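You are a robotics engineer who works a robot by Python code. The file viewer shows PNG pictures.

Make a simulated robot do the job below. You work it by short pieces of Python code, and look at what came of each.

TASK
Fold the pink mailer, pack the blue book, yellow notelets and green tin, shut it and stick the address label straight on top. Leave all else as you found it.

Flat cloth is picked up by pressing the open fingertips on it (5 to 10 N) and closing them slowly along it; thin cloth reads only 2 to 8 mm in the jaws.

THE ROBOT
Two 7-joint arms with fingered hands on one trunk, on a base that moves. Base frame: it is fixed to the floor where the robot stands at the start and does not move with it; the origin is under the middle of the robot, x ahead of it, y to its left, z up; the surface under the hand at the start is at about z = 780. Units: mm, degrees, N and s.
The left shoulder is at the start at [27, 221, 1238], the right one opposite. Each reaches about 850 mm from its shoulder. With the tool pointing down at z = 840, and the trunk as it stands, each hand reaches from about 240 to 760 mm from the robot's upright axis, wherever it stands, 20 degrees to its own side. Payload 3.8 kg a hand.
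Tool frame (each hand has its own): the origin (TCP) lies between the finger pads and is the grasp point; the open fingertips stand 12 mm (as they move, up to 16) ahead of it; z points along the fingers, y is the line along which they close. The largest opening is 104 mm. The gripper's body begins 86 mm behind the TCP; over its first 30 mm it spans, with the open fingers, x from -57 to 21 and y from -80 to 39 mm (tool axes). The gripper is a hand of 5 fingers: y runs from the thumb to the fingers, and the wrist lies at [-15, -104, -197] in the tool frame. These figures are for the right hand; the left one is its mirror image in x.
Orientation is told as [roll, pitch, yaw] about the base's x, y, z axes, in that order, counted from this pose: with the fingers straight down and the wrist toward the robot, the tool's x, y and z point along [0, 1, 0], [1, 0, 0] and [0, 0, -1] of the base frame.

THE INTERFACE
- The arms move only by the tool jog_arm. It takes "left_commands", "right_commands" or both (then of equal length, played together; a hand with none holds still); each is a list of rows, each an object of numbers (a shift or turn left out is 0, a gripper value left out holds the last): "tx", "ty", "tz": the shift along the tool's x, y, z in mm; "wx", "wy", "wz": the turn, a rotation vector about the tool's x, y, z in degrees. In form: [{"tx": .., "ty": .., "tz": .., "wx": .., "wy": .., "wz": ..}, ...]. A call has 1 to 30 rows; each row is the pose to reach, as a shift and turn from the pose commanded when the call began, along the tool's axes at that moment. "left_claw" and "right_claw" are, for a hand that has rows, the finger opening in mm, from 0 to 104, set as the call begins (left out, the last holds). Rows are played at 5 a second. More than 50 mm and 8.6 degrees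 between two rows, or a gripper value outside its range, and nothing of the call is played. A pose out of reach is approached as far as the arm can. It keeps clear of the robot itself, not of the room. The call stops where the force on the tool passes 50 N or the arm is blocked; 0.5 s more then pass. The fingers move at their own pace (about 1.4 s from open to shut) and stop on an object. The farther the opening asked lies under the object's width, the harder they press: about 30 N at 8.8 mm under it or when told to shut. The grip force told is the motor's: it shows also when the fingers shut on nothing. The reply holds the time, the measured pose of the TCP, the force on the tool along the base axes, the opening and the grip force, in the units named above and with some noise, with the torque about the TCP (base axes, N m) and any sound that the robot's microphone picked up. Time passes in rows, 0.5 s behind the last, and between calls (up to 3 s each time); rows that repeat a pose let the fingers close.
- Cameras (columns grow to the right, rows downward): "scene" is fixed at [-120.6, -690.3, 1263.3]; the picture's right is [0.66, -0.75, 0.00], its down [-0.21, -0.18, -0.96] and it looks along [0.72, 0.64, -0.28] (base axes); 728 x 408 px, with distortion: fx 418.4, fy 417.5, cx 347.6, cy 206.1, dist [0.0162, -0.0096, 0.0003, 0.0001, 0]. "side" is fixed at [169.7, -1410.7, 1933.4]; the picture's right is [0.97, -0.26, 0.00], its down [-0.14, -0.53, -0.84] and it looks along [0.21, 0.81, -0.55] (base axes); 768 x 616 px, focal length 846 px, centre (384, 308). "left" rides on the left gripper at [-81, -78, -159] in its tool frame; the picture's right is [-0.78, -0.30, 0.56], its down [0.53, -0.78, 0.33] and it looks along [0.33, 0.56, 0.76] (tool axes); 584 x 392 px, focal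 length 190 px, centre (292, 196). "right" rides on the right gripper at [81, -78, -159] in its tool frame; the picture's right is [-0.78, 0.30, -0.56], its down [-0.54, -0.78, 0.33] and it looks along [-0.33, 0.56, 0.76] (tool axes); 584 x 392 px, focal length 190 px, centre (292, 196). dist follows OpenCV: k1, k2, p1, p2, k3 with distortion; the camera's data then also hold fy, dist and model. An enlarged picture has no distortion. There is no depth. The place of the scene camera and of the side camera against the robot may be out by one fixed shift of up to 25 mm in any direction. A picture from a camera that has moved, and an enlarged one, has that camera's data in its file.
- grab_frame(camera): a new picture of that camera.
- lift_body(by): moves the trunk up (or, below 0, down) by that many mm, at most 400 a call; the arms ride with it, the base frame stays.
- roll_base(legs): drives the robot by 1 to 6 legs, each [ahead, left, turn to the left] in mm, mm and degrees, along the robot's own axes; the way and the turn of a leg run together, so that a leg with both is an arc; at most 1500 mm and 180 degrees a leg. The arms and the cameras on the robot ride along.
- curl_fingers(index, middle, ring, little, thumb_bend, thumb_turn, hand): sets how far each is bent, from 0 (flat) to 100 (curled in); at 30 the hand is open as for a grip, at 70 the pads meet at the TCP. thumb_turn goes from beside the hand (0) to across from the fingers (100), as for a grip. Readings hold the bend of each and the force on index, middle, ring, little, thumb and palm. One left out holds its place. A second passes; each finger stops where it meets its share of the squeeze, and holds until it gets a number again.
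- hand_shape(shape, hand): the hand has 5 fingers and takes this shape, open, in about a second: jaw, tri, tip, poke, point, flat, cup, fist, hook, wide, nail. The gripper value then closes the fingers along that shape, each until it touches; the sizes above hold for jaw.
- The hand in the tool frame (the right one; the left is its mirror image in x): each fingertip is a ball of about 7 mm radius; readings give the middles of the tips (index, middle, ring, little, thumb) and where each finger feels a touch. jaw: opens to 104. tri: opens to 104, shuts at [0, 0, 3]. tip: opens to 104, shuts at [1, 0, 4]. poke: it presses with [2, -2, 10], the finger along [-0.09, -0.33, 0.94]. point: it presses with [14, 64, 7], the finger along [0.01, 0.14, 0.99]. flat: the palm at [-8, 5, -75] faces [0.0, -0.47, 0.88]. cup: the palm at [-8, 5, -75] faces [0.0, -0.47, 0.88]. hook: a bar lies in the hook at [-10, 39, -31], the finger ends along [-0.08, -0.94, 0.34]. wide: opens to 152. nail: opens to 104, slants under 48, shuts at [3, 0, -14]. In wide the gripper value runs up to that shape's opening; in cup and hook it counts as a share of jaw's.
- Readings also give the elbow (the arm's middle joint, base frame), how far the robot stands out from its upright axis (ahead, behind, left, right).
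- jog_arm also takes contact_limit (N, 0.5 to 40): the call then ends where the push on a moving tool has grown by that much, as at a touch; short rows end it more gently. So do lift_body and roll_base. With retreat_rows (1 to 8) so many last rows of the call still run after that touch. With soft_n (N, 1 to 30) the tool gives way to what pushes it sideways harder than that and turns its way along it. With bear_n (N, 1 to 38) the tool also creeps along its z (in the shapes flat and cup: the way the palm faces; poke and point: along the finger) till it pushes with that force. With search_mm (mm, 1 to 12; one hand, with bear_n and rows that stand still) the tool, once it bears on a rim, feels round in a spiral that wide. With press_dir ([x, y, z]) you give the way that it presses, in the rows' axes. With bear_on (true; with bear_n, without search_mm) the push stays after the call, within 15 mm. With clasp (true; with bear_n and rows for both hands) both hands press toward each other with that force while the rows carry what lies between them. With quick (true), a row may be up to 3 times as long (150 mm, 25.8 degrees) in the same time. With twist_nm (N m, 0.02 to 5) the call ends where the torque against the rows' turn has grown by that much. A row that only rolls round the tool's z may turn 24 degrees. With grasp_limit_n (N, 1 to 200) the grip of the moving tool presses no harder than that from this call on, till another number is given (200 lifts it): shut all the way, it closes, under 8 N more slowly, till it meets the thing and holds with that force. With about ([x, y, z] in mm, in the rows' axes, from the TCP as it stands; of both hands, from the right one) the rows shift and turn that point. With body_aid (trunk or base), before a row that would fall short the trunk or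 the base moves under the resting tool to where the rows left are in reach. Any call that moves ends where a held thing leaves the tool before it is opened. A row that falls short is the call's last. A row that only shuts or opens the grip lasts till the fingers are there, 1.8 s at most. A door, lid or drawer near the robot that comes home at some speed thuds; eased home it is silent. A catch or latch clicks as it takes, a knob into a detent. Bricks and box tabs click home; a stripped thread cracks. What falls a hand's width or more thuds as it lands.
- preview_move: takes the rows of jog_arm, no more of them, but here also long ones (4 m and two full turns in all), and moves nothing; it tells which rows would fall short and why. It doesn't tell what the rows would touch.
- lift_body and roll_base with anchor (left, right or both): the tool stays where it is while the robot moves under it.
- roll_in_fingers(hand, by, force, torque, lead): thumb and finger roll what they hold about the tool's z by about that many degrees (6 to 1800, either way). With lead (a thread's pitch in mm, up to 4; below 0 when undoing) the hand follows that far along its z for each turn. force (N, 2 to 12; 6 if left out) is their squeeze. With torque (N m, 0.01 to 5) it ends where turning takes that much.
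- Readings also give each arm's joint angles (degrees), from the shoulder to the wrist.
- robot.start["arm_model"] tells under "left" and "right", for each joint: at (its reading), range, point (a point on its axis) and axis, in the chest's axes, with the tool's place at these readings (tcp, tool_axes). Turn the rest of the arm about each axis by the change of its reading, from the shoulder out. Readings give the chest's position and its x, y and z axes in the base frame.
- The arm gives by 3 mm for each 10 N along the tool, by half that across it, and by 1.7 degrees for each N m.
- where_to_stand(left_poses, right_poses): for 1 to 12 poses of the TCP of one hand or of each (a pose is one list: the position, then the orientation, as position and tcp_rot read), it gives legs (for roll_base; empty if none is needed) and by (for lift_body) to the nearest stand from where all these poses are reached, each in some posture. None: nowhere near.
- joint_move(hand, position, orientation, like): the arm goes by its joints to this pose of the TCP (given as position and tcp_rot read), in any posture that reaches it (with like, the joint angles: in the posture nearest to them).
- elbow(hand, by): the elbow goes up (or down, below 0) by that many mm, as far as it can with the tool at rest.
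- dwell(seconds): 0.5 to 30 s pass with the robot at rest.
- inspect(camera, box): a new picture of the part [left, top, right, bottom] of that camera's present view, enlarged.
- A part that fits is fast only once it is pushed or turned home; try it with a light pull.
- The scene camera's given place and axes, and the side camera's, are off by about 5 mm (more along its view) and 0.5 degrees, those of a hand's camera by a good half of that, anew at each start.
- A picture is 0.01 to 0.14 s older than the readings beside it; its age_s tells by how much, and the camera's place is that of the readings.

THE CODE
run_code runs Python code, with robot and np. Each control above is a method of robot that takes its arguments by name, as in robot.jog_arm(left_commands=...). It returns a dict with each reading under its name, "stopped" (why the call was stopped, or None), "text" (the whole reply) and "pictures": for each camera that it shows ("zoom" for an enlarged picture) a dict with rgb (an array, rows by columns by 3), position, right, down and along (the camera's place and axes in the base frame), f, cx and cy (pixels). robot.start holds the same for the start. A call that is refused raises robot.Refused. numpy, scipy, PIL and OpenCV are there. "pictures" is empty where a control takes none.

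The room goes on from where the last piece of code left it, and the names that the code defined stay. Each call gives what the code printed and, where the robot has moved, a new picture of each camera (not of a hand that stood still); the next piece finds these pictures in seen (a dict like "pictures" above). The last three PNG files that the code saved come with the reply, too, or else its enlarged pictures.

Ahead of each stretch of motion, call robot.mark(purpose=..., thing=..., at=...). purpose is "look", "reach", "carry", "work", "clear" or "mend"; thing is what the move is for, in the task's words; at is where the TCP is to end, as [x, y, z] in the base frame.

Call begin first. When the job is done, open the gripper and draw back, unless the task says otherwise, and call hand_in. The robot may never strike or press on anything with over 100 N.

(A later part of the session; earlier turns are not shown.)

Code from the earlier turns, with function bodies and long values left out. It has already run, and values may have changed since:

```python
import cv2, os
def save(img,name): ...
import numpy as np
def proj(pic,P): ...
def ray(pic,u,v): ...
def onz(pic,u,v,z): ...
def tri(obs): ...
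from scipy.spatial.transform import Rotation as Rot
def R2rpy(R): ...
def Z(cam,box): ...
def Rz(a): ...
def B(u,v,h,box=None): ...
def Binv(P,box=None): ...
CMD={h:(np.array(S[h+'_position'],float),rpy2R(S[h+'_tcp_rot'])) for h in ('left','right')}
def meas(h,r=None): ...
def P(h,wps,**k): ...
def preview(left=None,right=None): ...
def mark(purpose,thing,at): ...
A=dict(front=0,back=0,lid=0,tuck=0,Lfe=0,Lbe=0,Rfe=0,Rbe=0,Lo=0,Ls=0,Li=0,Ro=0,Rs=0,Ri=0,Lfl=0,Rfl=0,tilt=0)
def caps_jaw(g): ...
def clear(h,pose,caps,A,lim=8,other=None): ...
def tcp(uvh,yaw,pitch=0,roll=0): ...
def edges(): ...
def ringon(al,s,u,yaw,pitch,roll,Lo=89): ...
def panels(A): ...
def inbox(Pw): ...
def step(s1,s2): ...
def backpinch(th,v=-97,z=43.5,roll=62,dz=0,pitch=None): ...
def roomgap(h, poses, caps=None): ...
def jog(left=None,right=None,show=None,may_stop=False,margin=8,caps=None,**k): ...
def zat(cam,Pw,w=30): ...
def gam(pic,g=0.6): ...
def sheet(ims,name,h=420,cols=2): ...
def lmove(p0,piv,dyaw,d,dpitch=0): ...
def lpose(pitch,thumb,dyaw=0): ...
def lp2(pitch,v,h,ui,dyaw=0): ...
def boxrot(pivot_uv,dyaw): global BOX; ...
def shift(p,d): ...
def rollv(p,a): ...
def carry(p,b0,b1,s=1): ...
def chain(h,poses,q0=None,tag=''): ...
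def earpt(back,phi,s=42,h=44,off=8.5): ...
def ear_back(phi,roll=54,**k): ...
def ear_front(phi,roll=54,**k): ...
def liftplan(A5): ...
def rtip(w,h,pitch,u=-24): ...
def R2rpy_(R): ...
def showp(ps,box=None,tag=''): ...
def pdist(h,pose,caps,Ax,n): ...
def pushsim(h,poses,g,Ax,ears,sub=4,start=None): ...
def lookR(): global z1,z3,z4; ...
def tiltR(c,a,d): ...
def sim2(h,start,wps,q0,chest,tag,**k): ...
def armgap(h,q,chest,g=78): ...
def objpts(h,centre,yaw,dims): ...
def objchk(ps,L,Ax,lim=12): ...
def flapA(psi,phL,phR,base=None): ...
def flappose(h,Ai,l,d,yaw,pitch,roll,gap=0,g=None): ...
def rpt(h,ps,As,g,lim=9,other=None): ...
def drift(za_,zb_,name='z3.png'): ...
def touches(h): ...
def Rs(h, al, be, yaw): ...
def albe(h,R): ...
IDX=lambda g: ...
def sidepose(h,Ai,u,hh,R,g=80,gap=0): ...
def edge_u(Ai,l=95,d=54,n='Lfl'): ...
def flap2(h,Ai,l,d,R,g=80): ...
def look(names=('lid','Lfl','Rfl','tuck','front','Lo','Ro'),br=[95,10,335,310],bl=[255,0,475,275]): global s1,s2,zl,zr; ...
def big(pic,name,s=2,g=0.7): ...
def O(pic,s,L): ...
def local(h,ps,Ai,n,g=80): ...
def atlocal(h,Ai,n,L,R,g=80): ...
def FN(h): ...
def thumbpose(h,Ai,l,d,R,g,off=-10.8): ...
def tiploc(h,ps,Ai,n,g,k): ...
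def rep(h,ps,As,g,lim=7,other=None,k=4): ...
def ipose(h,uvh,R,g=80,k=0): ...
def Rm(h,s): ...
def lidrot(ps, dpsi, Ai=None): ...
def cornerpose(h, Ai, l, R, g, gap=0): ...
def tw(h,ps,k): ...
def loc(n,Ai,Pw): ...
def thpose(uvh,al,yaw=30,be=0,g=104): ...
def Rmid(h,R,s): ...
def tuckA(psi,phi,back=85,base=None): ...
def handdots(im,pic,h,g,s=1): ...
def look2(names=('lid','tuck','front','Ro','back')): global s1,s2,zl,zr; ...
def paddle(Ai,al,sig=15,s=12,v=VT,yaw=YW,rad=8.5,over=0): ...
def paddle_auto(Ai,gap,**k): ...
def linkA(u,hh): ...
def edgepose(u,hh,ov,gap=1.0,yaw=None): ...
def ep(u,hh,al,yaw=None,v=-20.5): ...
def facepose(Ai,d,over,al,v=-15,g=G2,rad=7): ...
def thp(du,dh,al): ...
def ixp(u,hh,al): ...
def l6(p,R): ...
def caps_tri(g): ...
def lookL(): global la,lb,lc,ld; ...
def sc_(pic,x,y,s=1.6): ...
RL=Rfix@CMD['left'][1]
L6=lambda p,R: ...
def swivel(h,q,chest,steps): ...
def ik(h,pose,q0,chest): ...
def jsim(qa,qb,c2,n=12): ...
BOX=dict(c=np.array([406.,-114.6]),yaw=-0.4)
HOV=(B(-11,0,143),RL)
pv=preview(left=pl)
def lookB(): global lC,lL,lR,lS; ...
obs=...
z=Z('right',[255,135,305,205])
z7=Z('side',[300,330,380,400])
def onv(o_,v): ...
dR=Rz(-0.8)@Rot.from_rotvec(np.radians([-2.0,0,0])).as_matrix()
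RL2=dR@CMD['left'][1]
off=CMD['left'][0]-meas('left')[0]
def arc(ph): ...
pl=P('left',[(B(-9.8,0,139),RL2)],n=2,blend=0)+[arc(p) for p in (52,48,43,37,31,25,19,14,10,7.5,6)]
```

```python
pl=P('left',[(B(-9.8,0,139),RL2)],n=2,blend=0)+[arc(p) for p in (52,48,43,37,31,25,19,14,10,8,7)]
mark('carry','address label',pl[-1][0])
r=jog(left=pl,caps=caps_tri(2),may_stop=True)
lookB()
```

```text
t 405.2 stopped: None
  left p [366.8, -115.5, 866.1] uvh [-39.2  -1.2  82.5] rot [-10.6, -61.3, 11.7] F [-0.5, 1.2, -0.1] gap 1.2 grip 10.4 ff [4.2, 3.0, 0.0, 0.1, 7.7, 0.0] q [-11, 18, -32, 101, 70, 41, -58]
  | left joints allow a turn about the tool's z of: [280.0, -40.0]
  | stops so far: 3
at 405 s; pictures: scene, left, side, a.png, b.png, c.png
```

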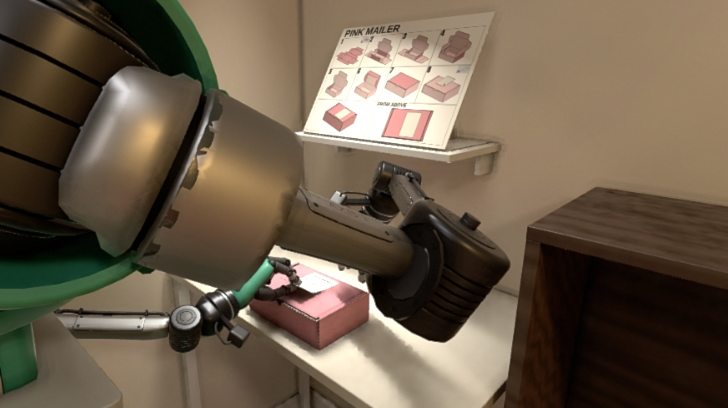

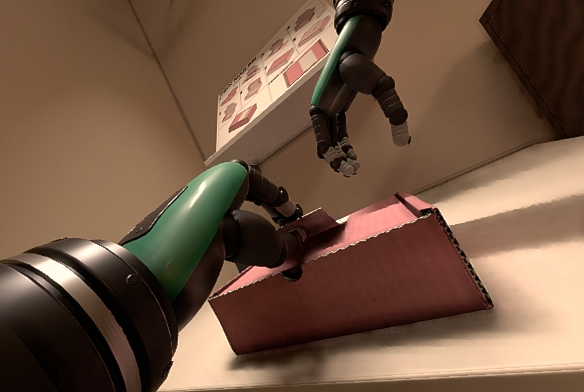

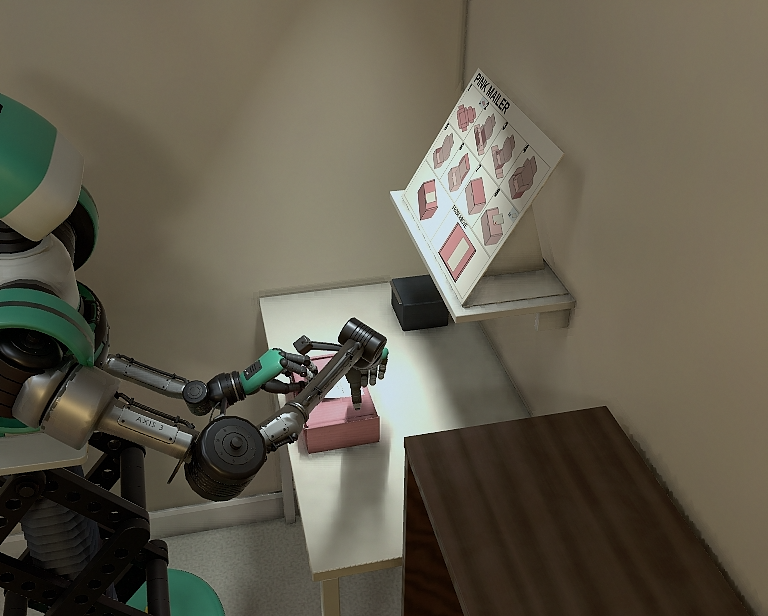

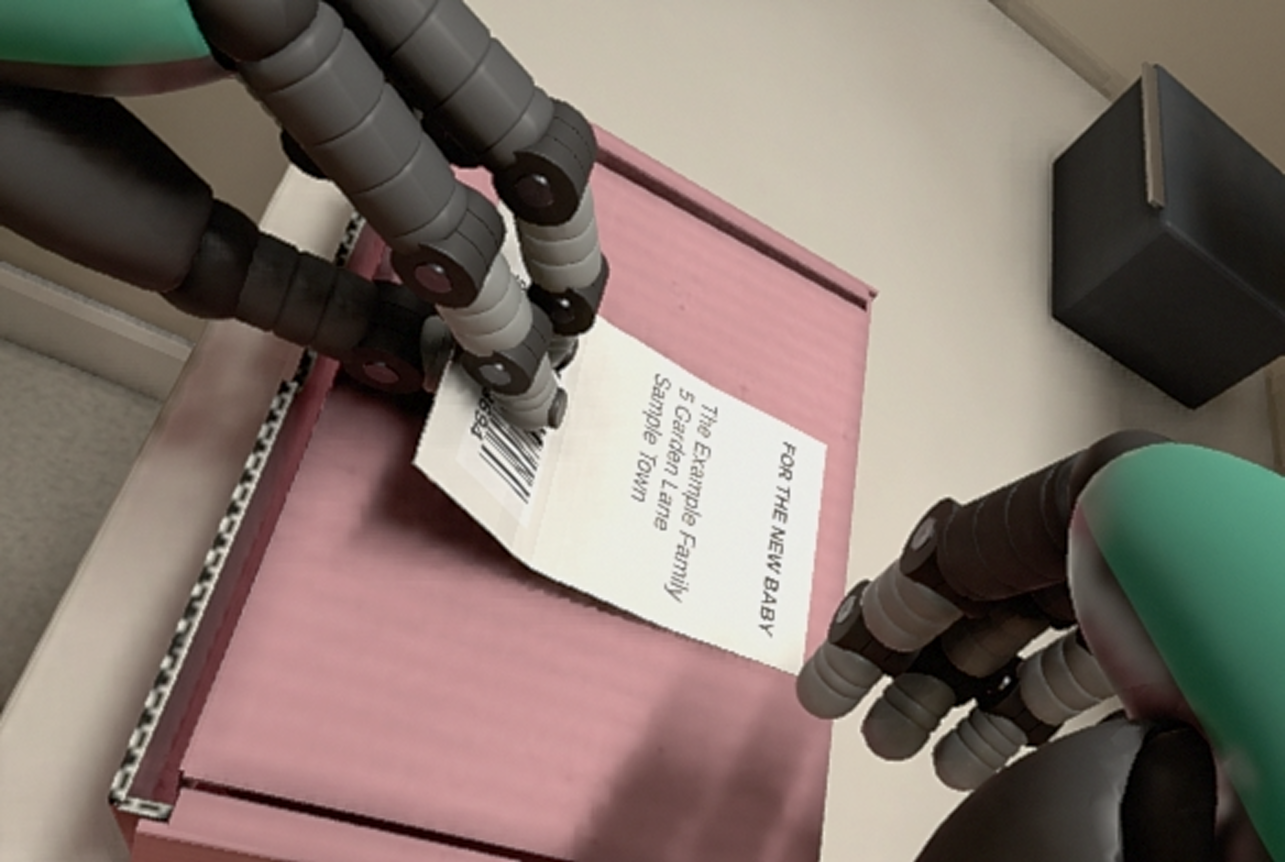

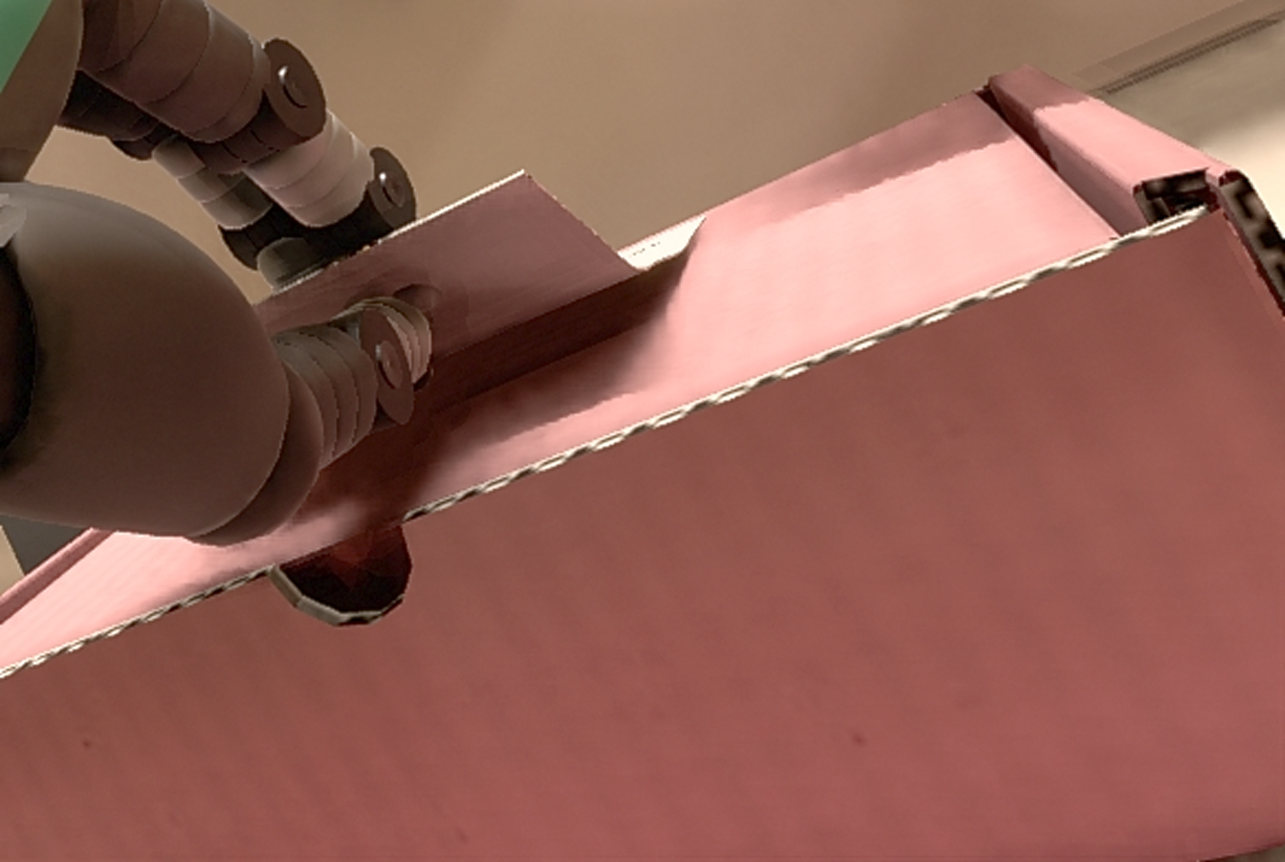

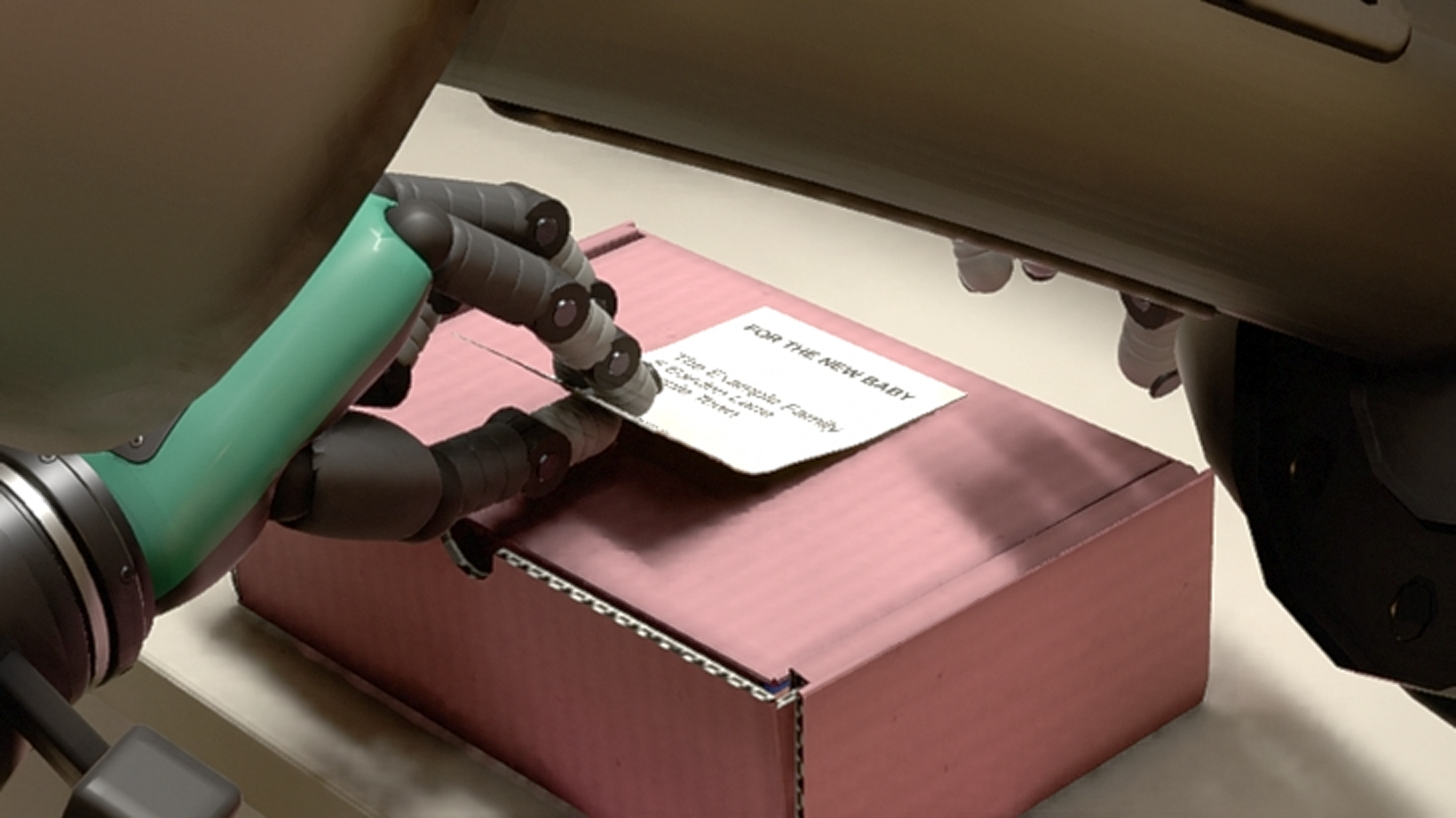

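```python
obs=dict(FR=[sc_(lR,800,677,2.2),sc_(lL,706,217,2.2),sc_(lC,967,395,2)],FL=[sc_(lR,826,444,2.2),sc_(lC,769,306,2)],NR=[sc_(lR,414,463,2.2),sc_(lL,525,171,2.2)],K=[sc_(lR,527,566,2.2),sc_(lL,641,270,2.2),sc_(lC,752,474,2)])
for n,o in obs.items():
    x,e=tri(o); print(n,Binv(x).round(1),e,[Binv(onz(*k,845.3))[:2].round(1) for k in o if k[0] is not lL])
print('left edge',[Binv(onz(*sc_(lR,x,y,2.2),z)).round(1) for x,y,z in ((826,444,845.3),(740,400,845.5),(690,372,846))])
print('right edge',[Binv(onz(*sc_(lR,x,y,2.2),z)).round(1) for x,y,z in ((795,675,845.3),(720,646,845.5),(660,624,846))])
def rect(pic,z=845,s=5,ur=(-85,85),vr=(-125,125)):
    U,V=np.meshgrid(np.arange(ur[1],ur[0],-1/s),np.arange(vr[1],vr[0],-1/s),indexing='ij')
    R_=Rz(BOX['yaw']); W=np.stack([U,V,0*U],-1).reshape(-1,3)@R_.T+[*BOX['c'],z]
    uv=proj(pic,W).reshape(*U.shape,2).astype(np.float32)
    im=cv2.remap(np.ascontiguousarray(gam(pic,0.8)['rgb']),uv[...,0],uv[...,1],cv2.INTER_CUBIC)
    f=lambda u,v:(int((vr[1]-v)*s),int((ur[1]-u)*s))
    cv2.rectangle(im,f(55.2,38),f(-58.2,-38),(0,255,255),1); cv2.rectangle(im,f(66.2,99),f(-69.2,-99),(0,255,0),1)
    return im
save(rect(Z('right',[140,70,320,270])),'a.png'); save(rect(lC),'b.png')
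```

```text
FR [ 56.1 -37.1  62.5] [1.5, 1.7, 0.2] [array([ 56.9, -34.9]), array([ 57.4, -35.7])]
FL [56.6 39.8 62.8] [1.1, 1.1] [array([56.8, 42.1]), array([58.3, 40.1])]
NR [-49.6 -37.3  92.3] [1.5, 1.5] [array([-47.7, -16.6])]
K [-19.7 -37.4  69.1] [1.6, 2.0, 0.4] [array([-18.2, -31.5]), array([ -9.9, -26.5])]
left edge [array([56.8, 42.1, 61.7]), array([27.3, 42.5, 61.9]), array([11. , 43.2, 62.4])]
right edge [array([ 55.3, -34.9,  61.7]), array([ 32.7, -34.4,  61.9]), array([ 15.8, -34.5,  62.4])]
at 405 s; pictures: a.png, b.png
```

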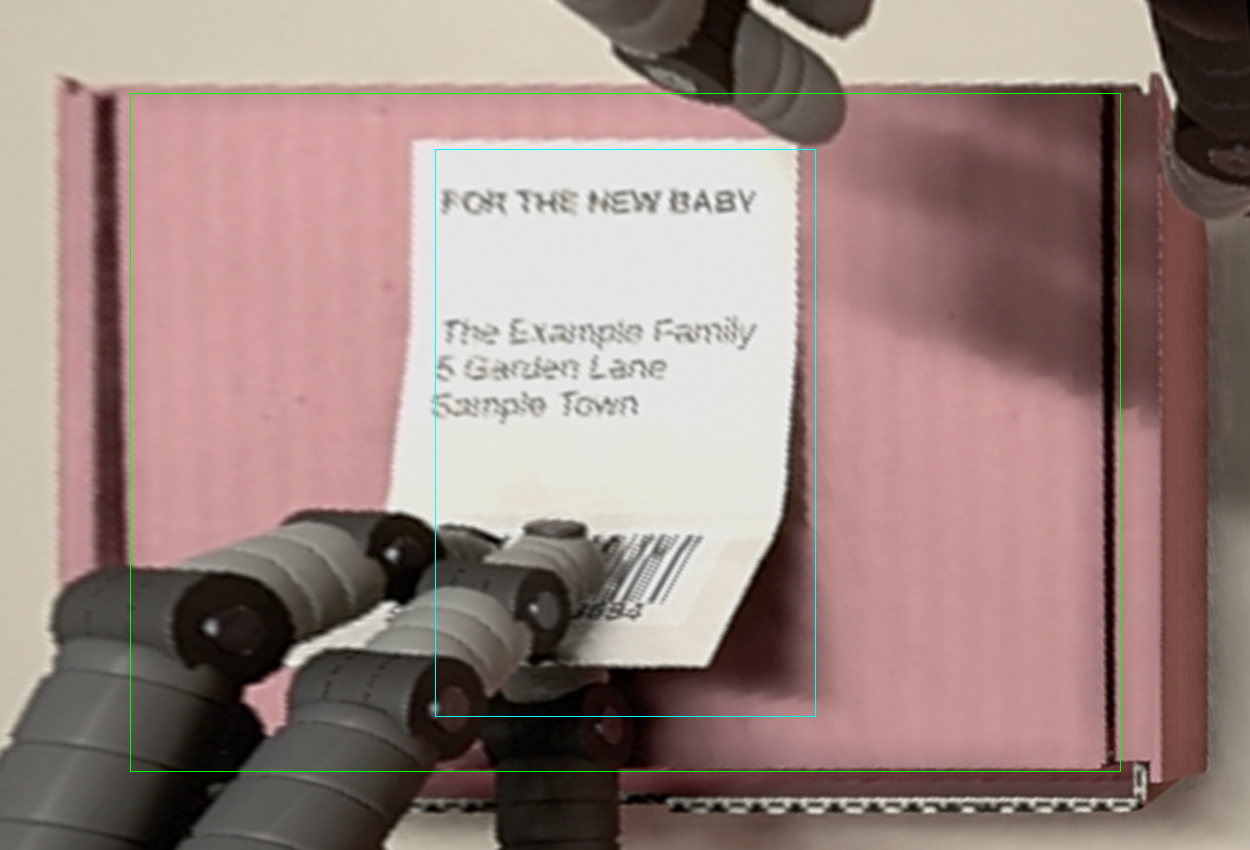

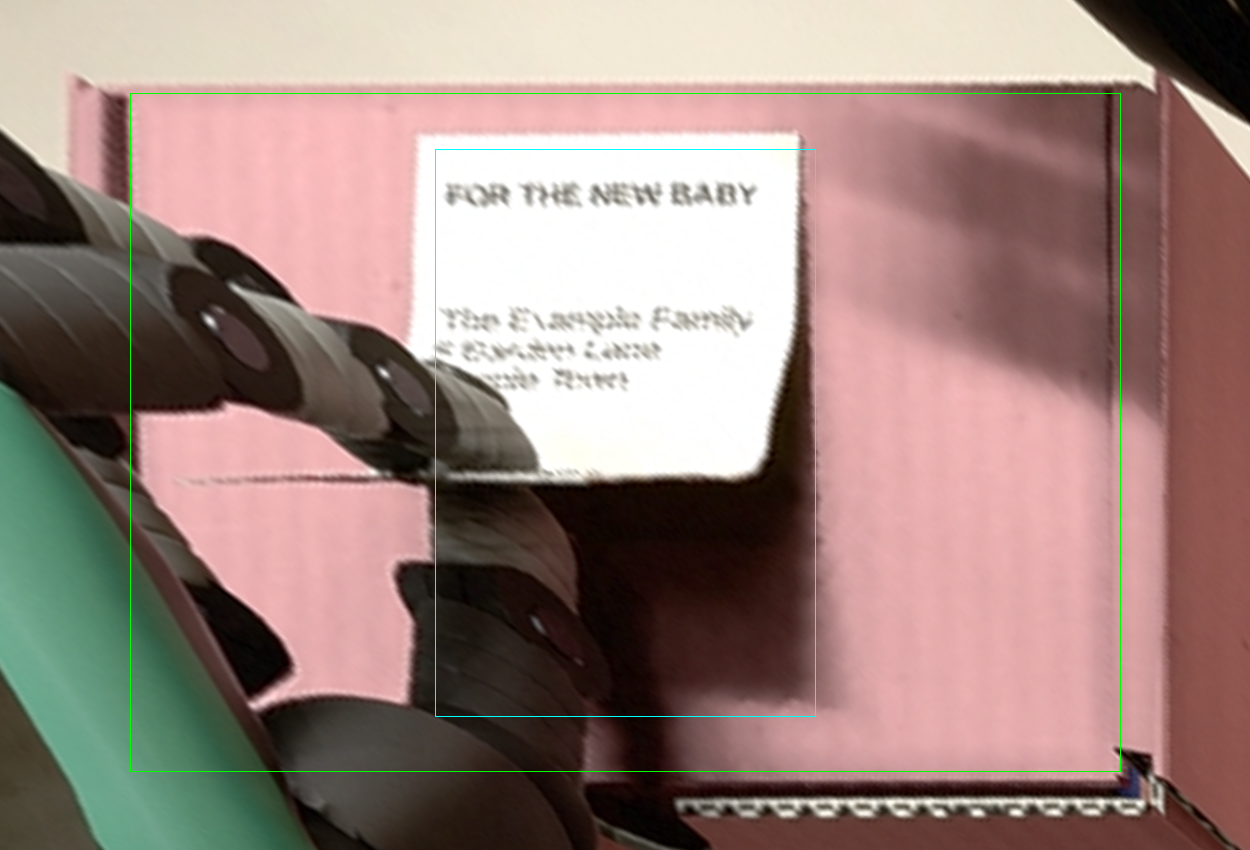

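```python
YW=86
pr=P('right',[tcp((36,-25,104),YW-2),tcp((36,1,78),YW)],v=22,blend=25)
for p in pr[-4:]: print(Binv(p[0]).round(),clear('right',p,caps_jaw(40),A,8,('left',CMD['left'],caps_tri(2))))
print(roomgap('right',pr,caps_jaw(40)))
pv=preview(right=pr+[tcp((36,1,66),YW)]); assert 'every row' in pv['text']
mark('work','address label',B(36,1,71))
r=jog(right=pr,right_claw=40,caps=caps_jaw(40))
r=jog(right=[tcp((36,1,h),YW) for h in np.arange(76.5,64,-1.2)],caps=caps_jaw(40),contact_limit=5)
print(r.get('right_touch'),r['right_fingertips'])
lR=Z('right',[150,100,390,340]); lL=Z('left',[250,150,460,320]); lC=Z('scene',[245,235,375,335])
big(lR,'a.png',2.2,0.8); big(lL,'b.png',2.2,0.7); big(lC,'c.png',2,0.8)
```

```text
[ 35. -31. 103.] {}
[ 36. -14.  93.] {}
[36. -4. 83.] {}
[36.  1. 78.] {('thumbtip', 'lid'): 4.1, ('middletip', 'lid'): 4.1, ('indextip', 'lid'): 4.4}
{'cab': (133.0, 'forearm', 0), 'shelf': (62.4, 'wmotor', 4), 'wallL': (431.6, 'middle1', 6), 'wallB': (256.1, 'wmotor', 6), 'disp': (230.6, 'little1', 6), 'table': (150.1, 'palm', 6)}
preview: every row is in reach
right fingertips at the last pose, as now bent (base frame): [[439.0, -82.0, 845.0], [455.0, -83.0, 846.0], [471.0, -84.0, 849.0], [488.0, -83.0, 861.0], [440.0, -145.0, 846.0]]
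t 407.0 stopped: None
  right p [441.6, -112.7, 862.0] uvh [35.6  2.1 78.4] rot [-0.1, 0.1, 85.7] F [-0.2, 0.0, 0.2] gap 40.8 grip 0.1 ff [0.0, 0.0, 0.0, 0.0, 0.0, 0.0] q [64, -1, -65, 45, 81, -60, -53]
  | right joints allow a turn about the tool's z of: [120.0, -10.0]
  | stops so far: 3
t 408.7 stopped: stopped in row 6 (right hand): the force on the tool changed by as much as was asked; the commanded pose now lies on the row's line, as far along as the tool got
  right p [442.8, -114.3, 858.3] uvh [36.8  0.6 74.7] rot [-0.2, 0.0, 85.5] F [0.3, -0.5, 1.9] gap 41.1 grip 0.1 ff [0.0, 2.1, 0.1, 0.0, 0.0, 0.0] q [64, -2, -65, 43, 81, -60, -54]
  | right joints allow a turn about the tool's z of: [120.0, -10.0]
  | stops so far: 3
  | stopped in row 6 (right hand): the force on the tool changed by as much as was asked; the commanded pose now lies on the row's line, as far along as the tool got
[None, [-11.8, 25.7, 11.8], None, None, None] [[5.7, 26.9, 3.8], [-11.0, 26.6, 4.0], [-26.7, 26.3, 0.0], [-42.3, 29.2, -11.9], [0.4, -28.1, 2.9]]
at 409 s; pictures: scene, right, side, a.png, b.png, c.png
```

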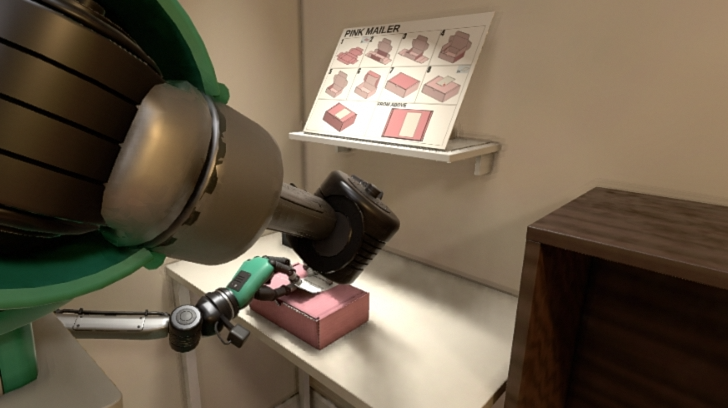

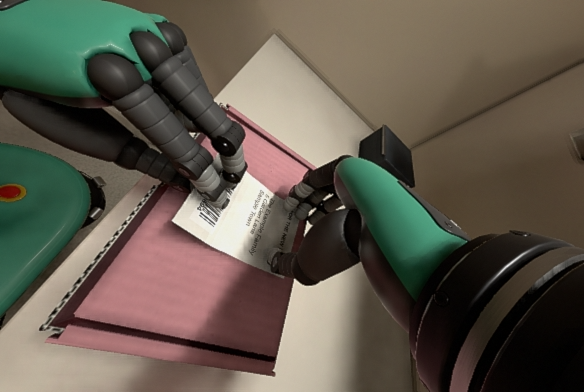

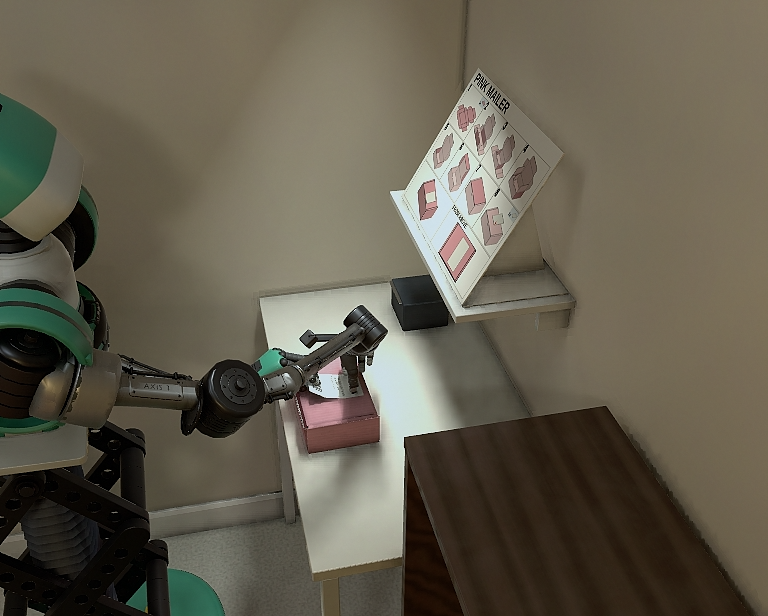

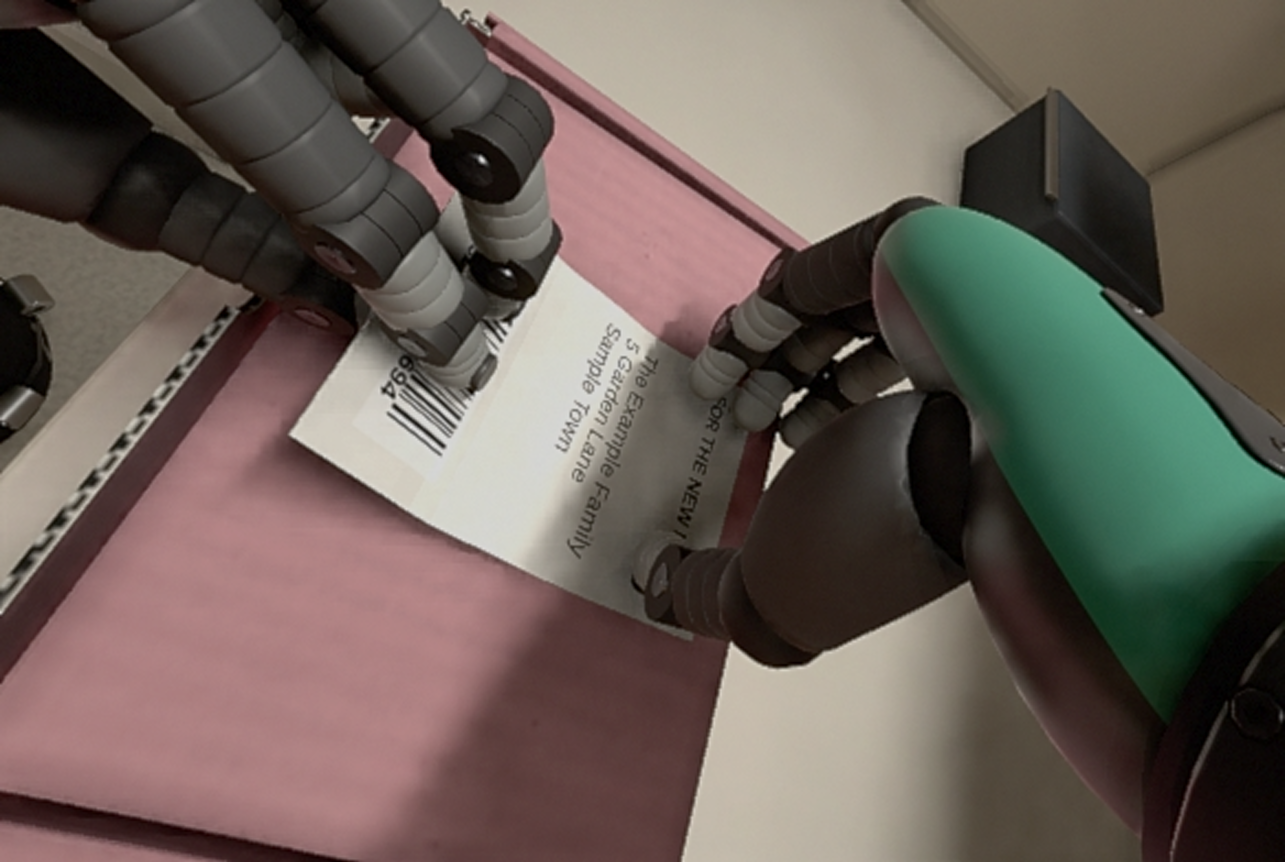

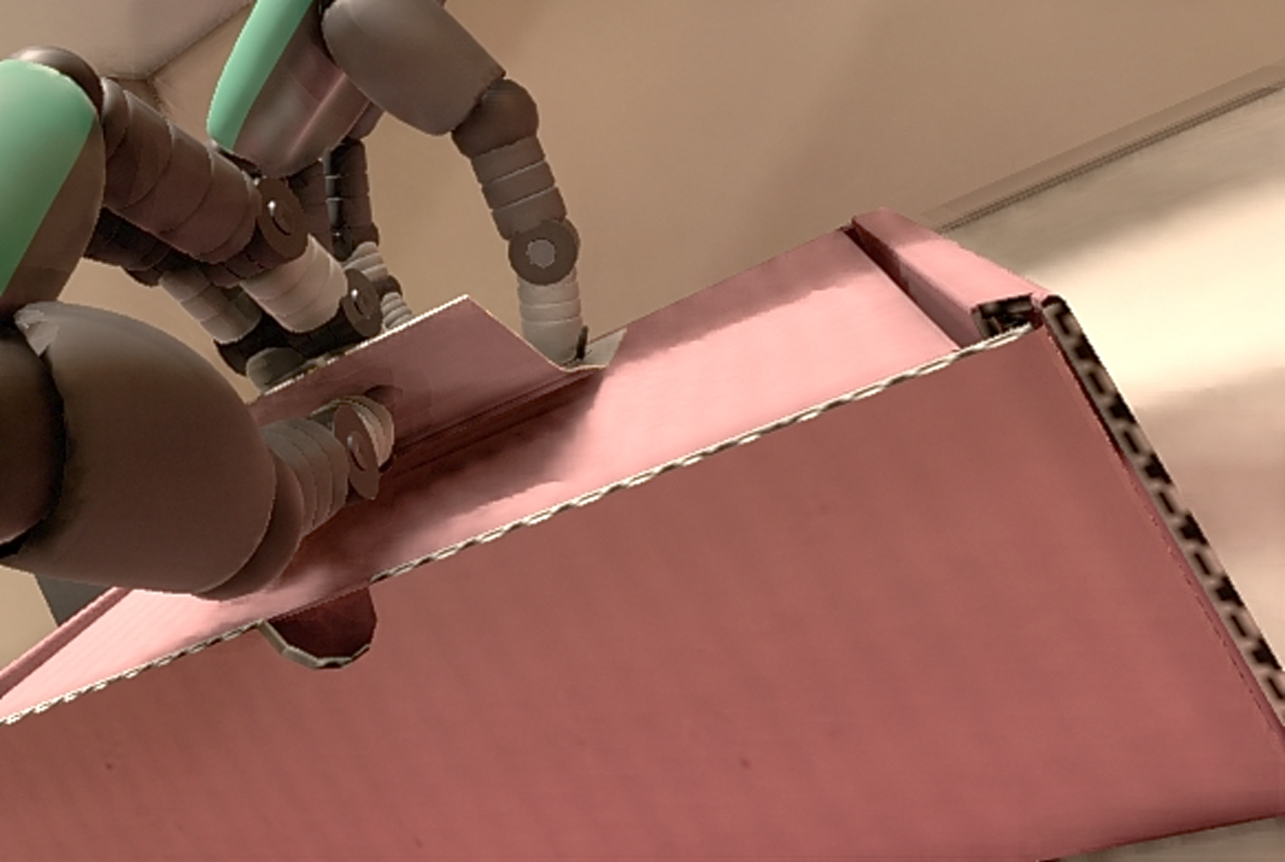

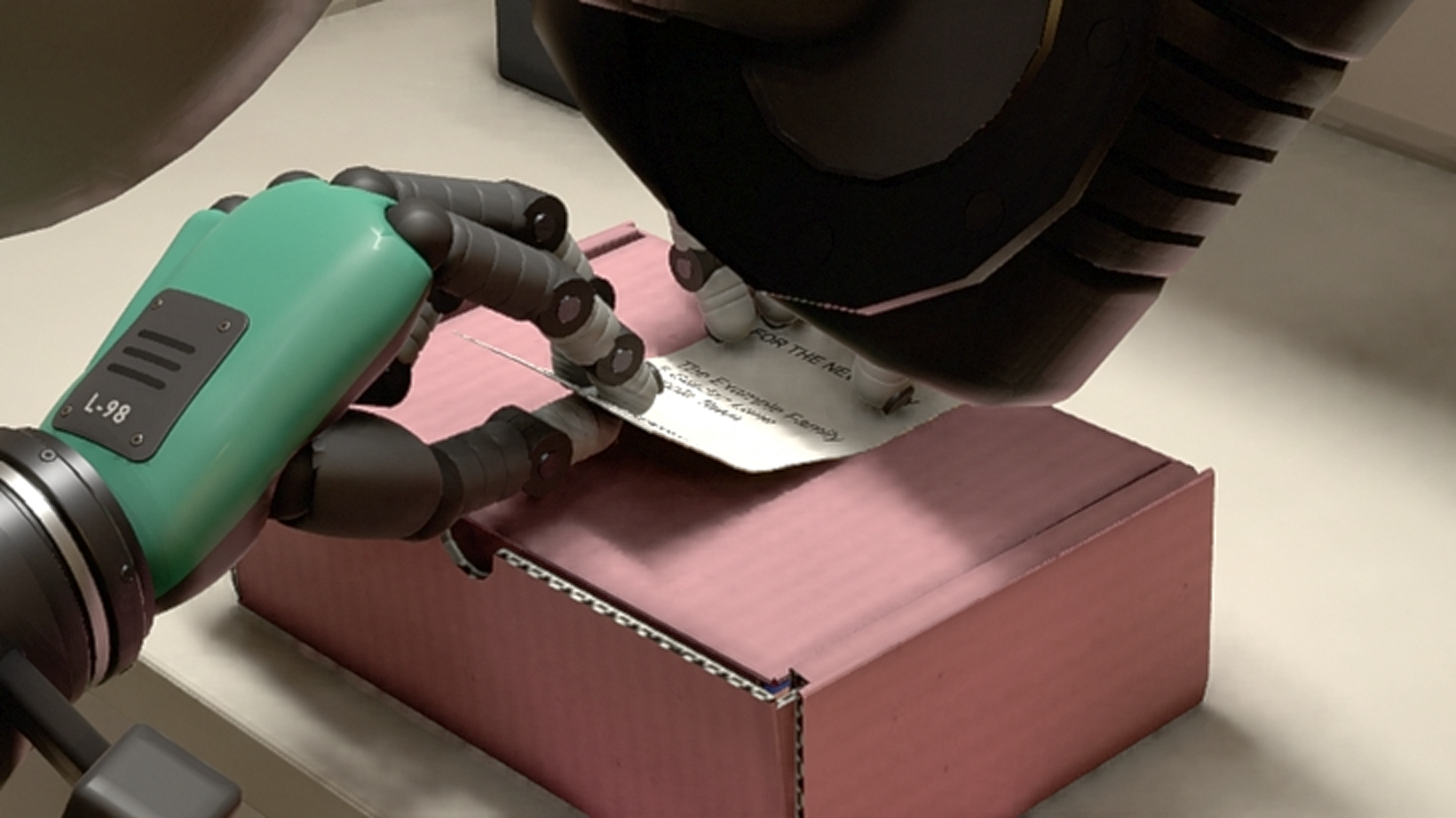

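```python
mark('work','address label',B(36,1,73))
c=CMD['right']; print(Binv(c[0]).round(1))
r=jog(right=[c]*6,caps=caps_jaw(40),bear_n=8,bear_on=True,may_stop=True)
print(r.get('right_touch'),r['right_fingertips'],r['left_force'],r['left_finger forces'])
lR=Z('right',[150,100,390,340]); lL=Z('left',[250,150,460,320]); lC=Z('scene',[245,235,375,335])
big(lR,'a.png',2.2,0.8); big(lL,'b.png',2.2,0.7); big(lC,'c.png',2,0.8)
```

```text
[36.8  0.6 74.1]
t 410.5 stopped: None
  right p [443.7, -112.0, 857.9] uvh [37.7  2.9 74.3] rot [-0.3, 0.0, 85.5] F [-0.6, -0.2, 8.0] gap 36.9 grip 0.1 ff [1.3, 3.0, 0.0, 0.1, 3.2, 0.1] q [64, -2, -65, 43, 81, -60, -54]
  | right joints allow a turn about the tool's z of: [120.0, -10.0]
  | stops so far: 3
[[10.4, 27.8, 12.5], [-12.2, 26.9, 12.5], None, None, [3.5, -31.5, 13.7]] [[6.5, 27.2, 4.9], [-11.1, 28.0, 3.2], [-26.7, 26.3, 0.0], [-42.3, 29.2, -11.9], [0.4, -28.2, 3.7]] [-0.7, 0.6, 0.9] [4.3, 2.8, 0.1, 0.0, 7.3, 0.1]
at 410 s; pictures: scene, right, side, a.png, b.png, c.png
```

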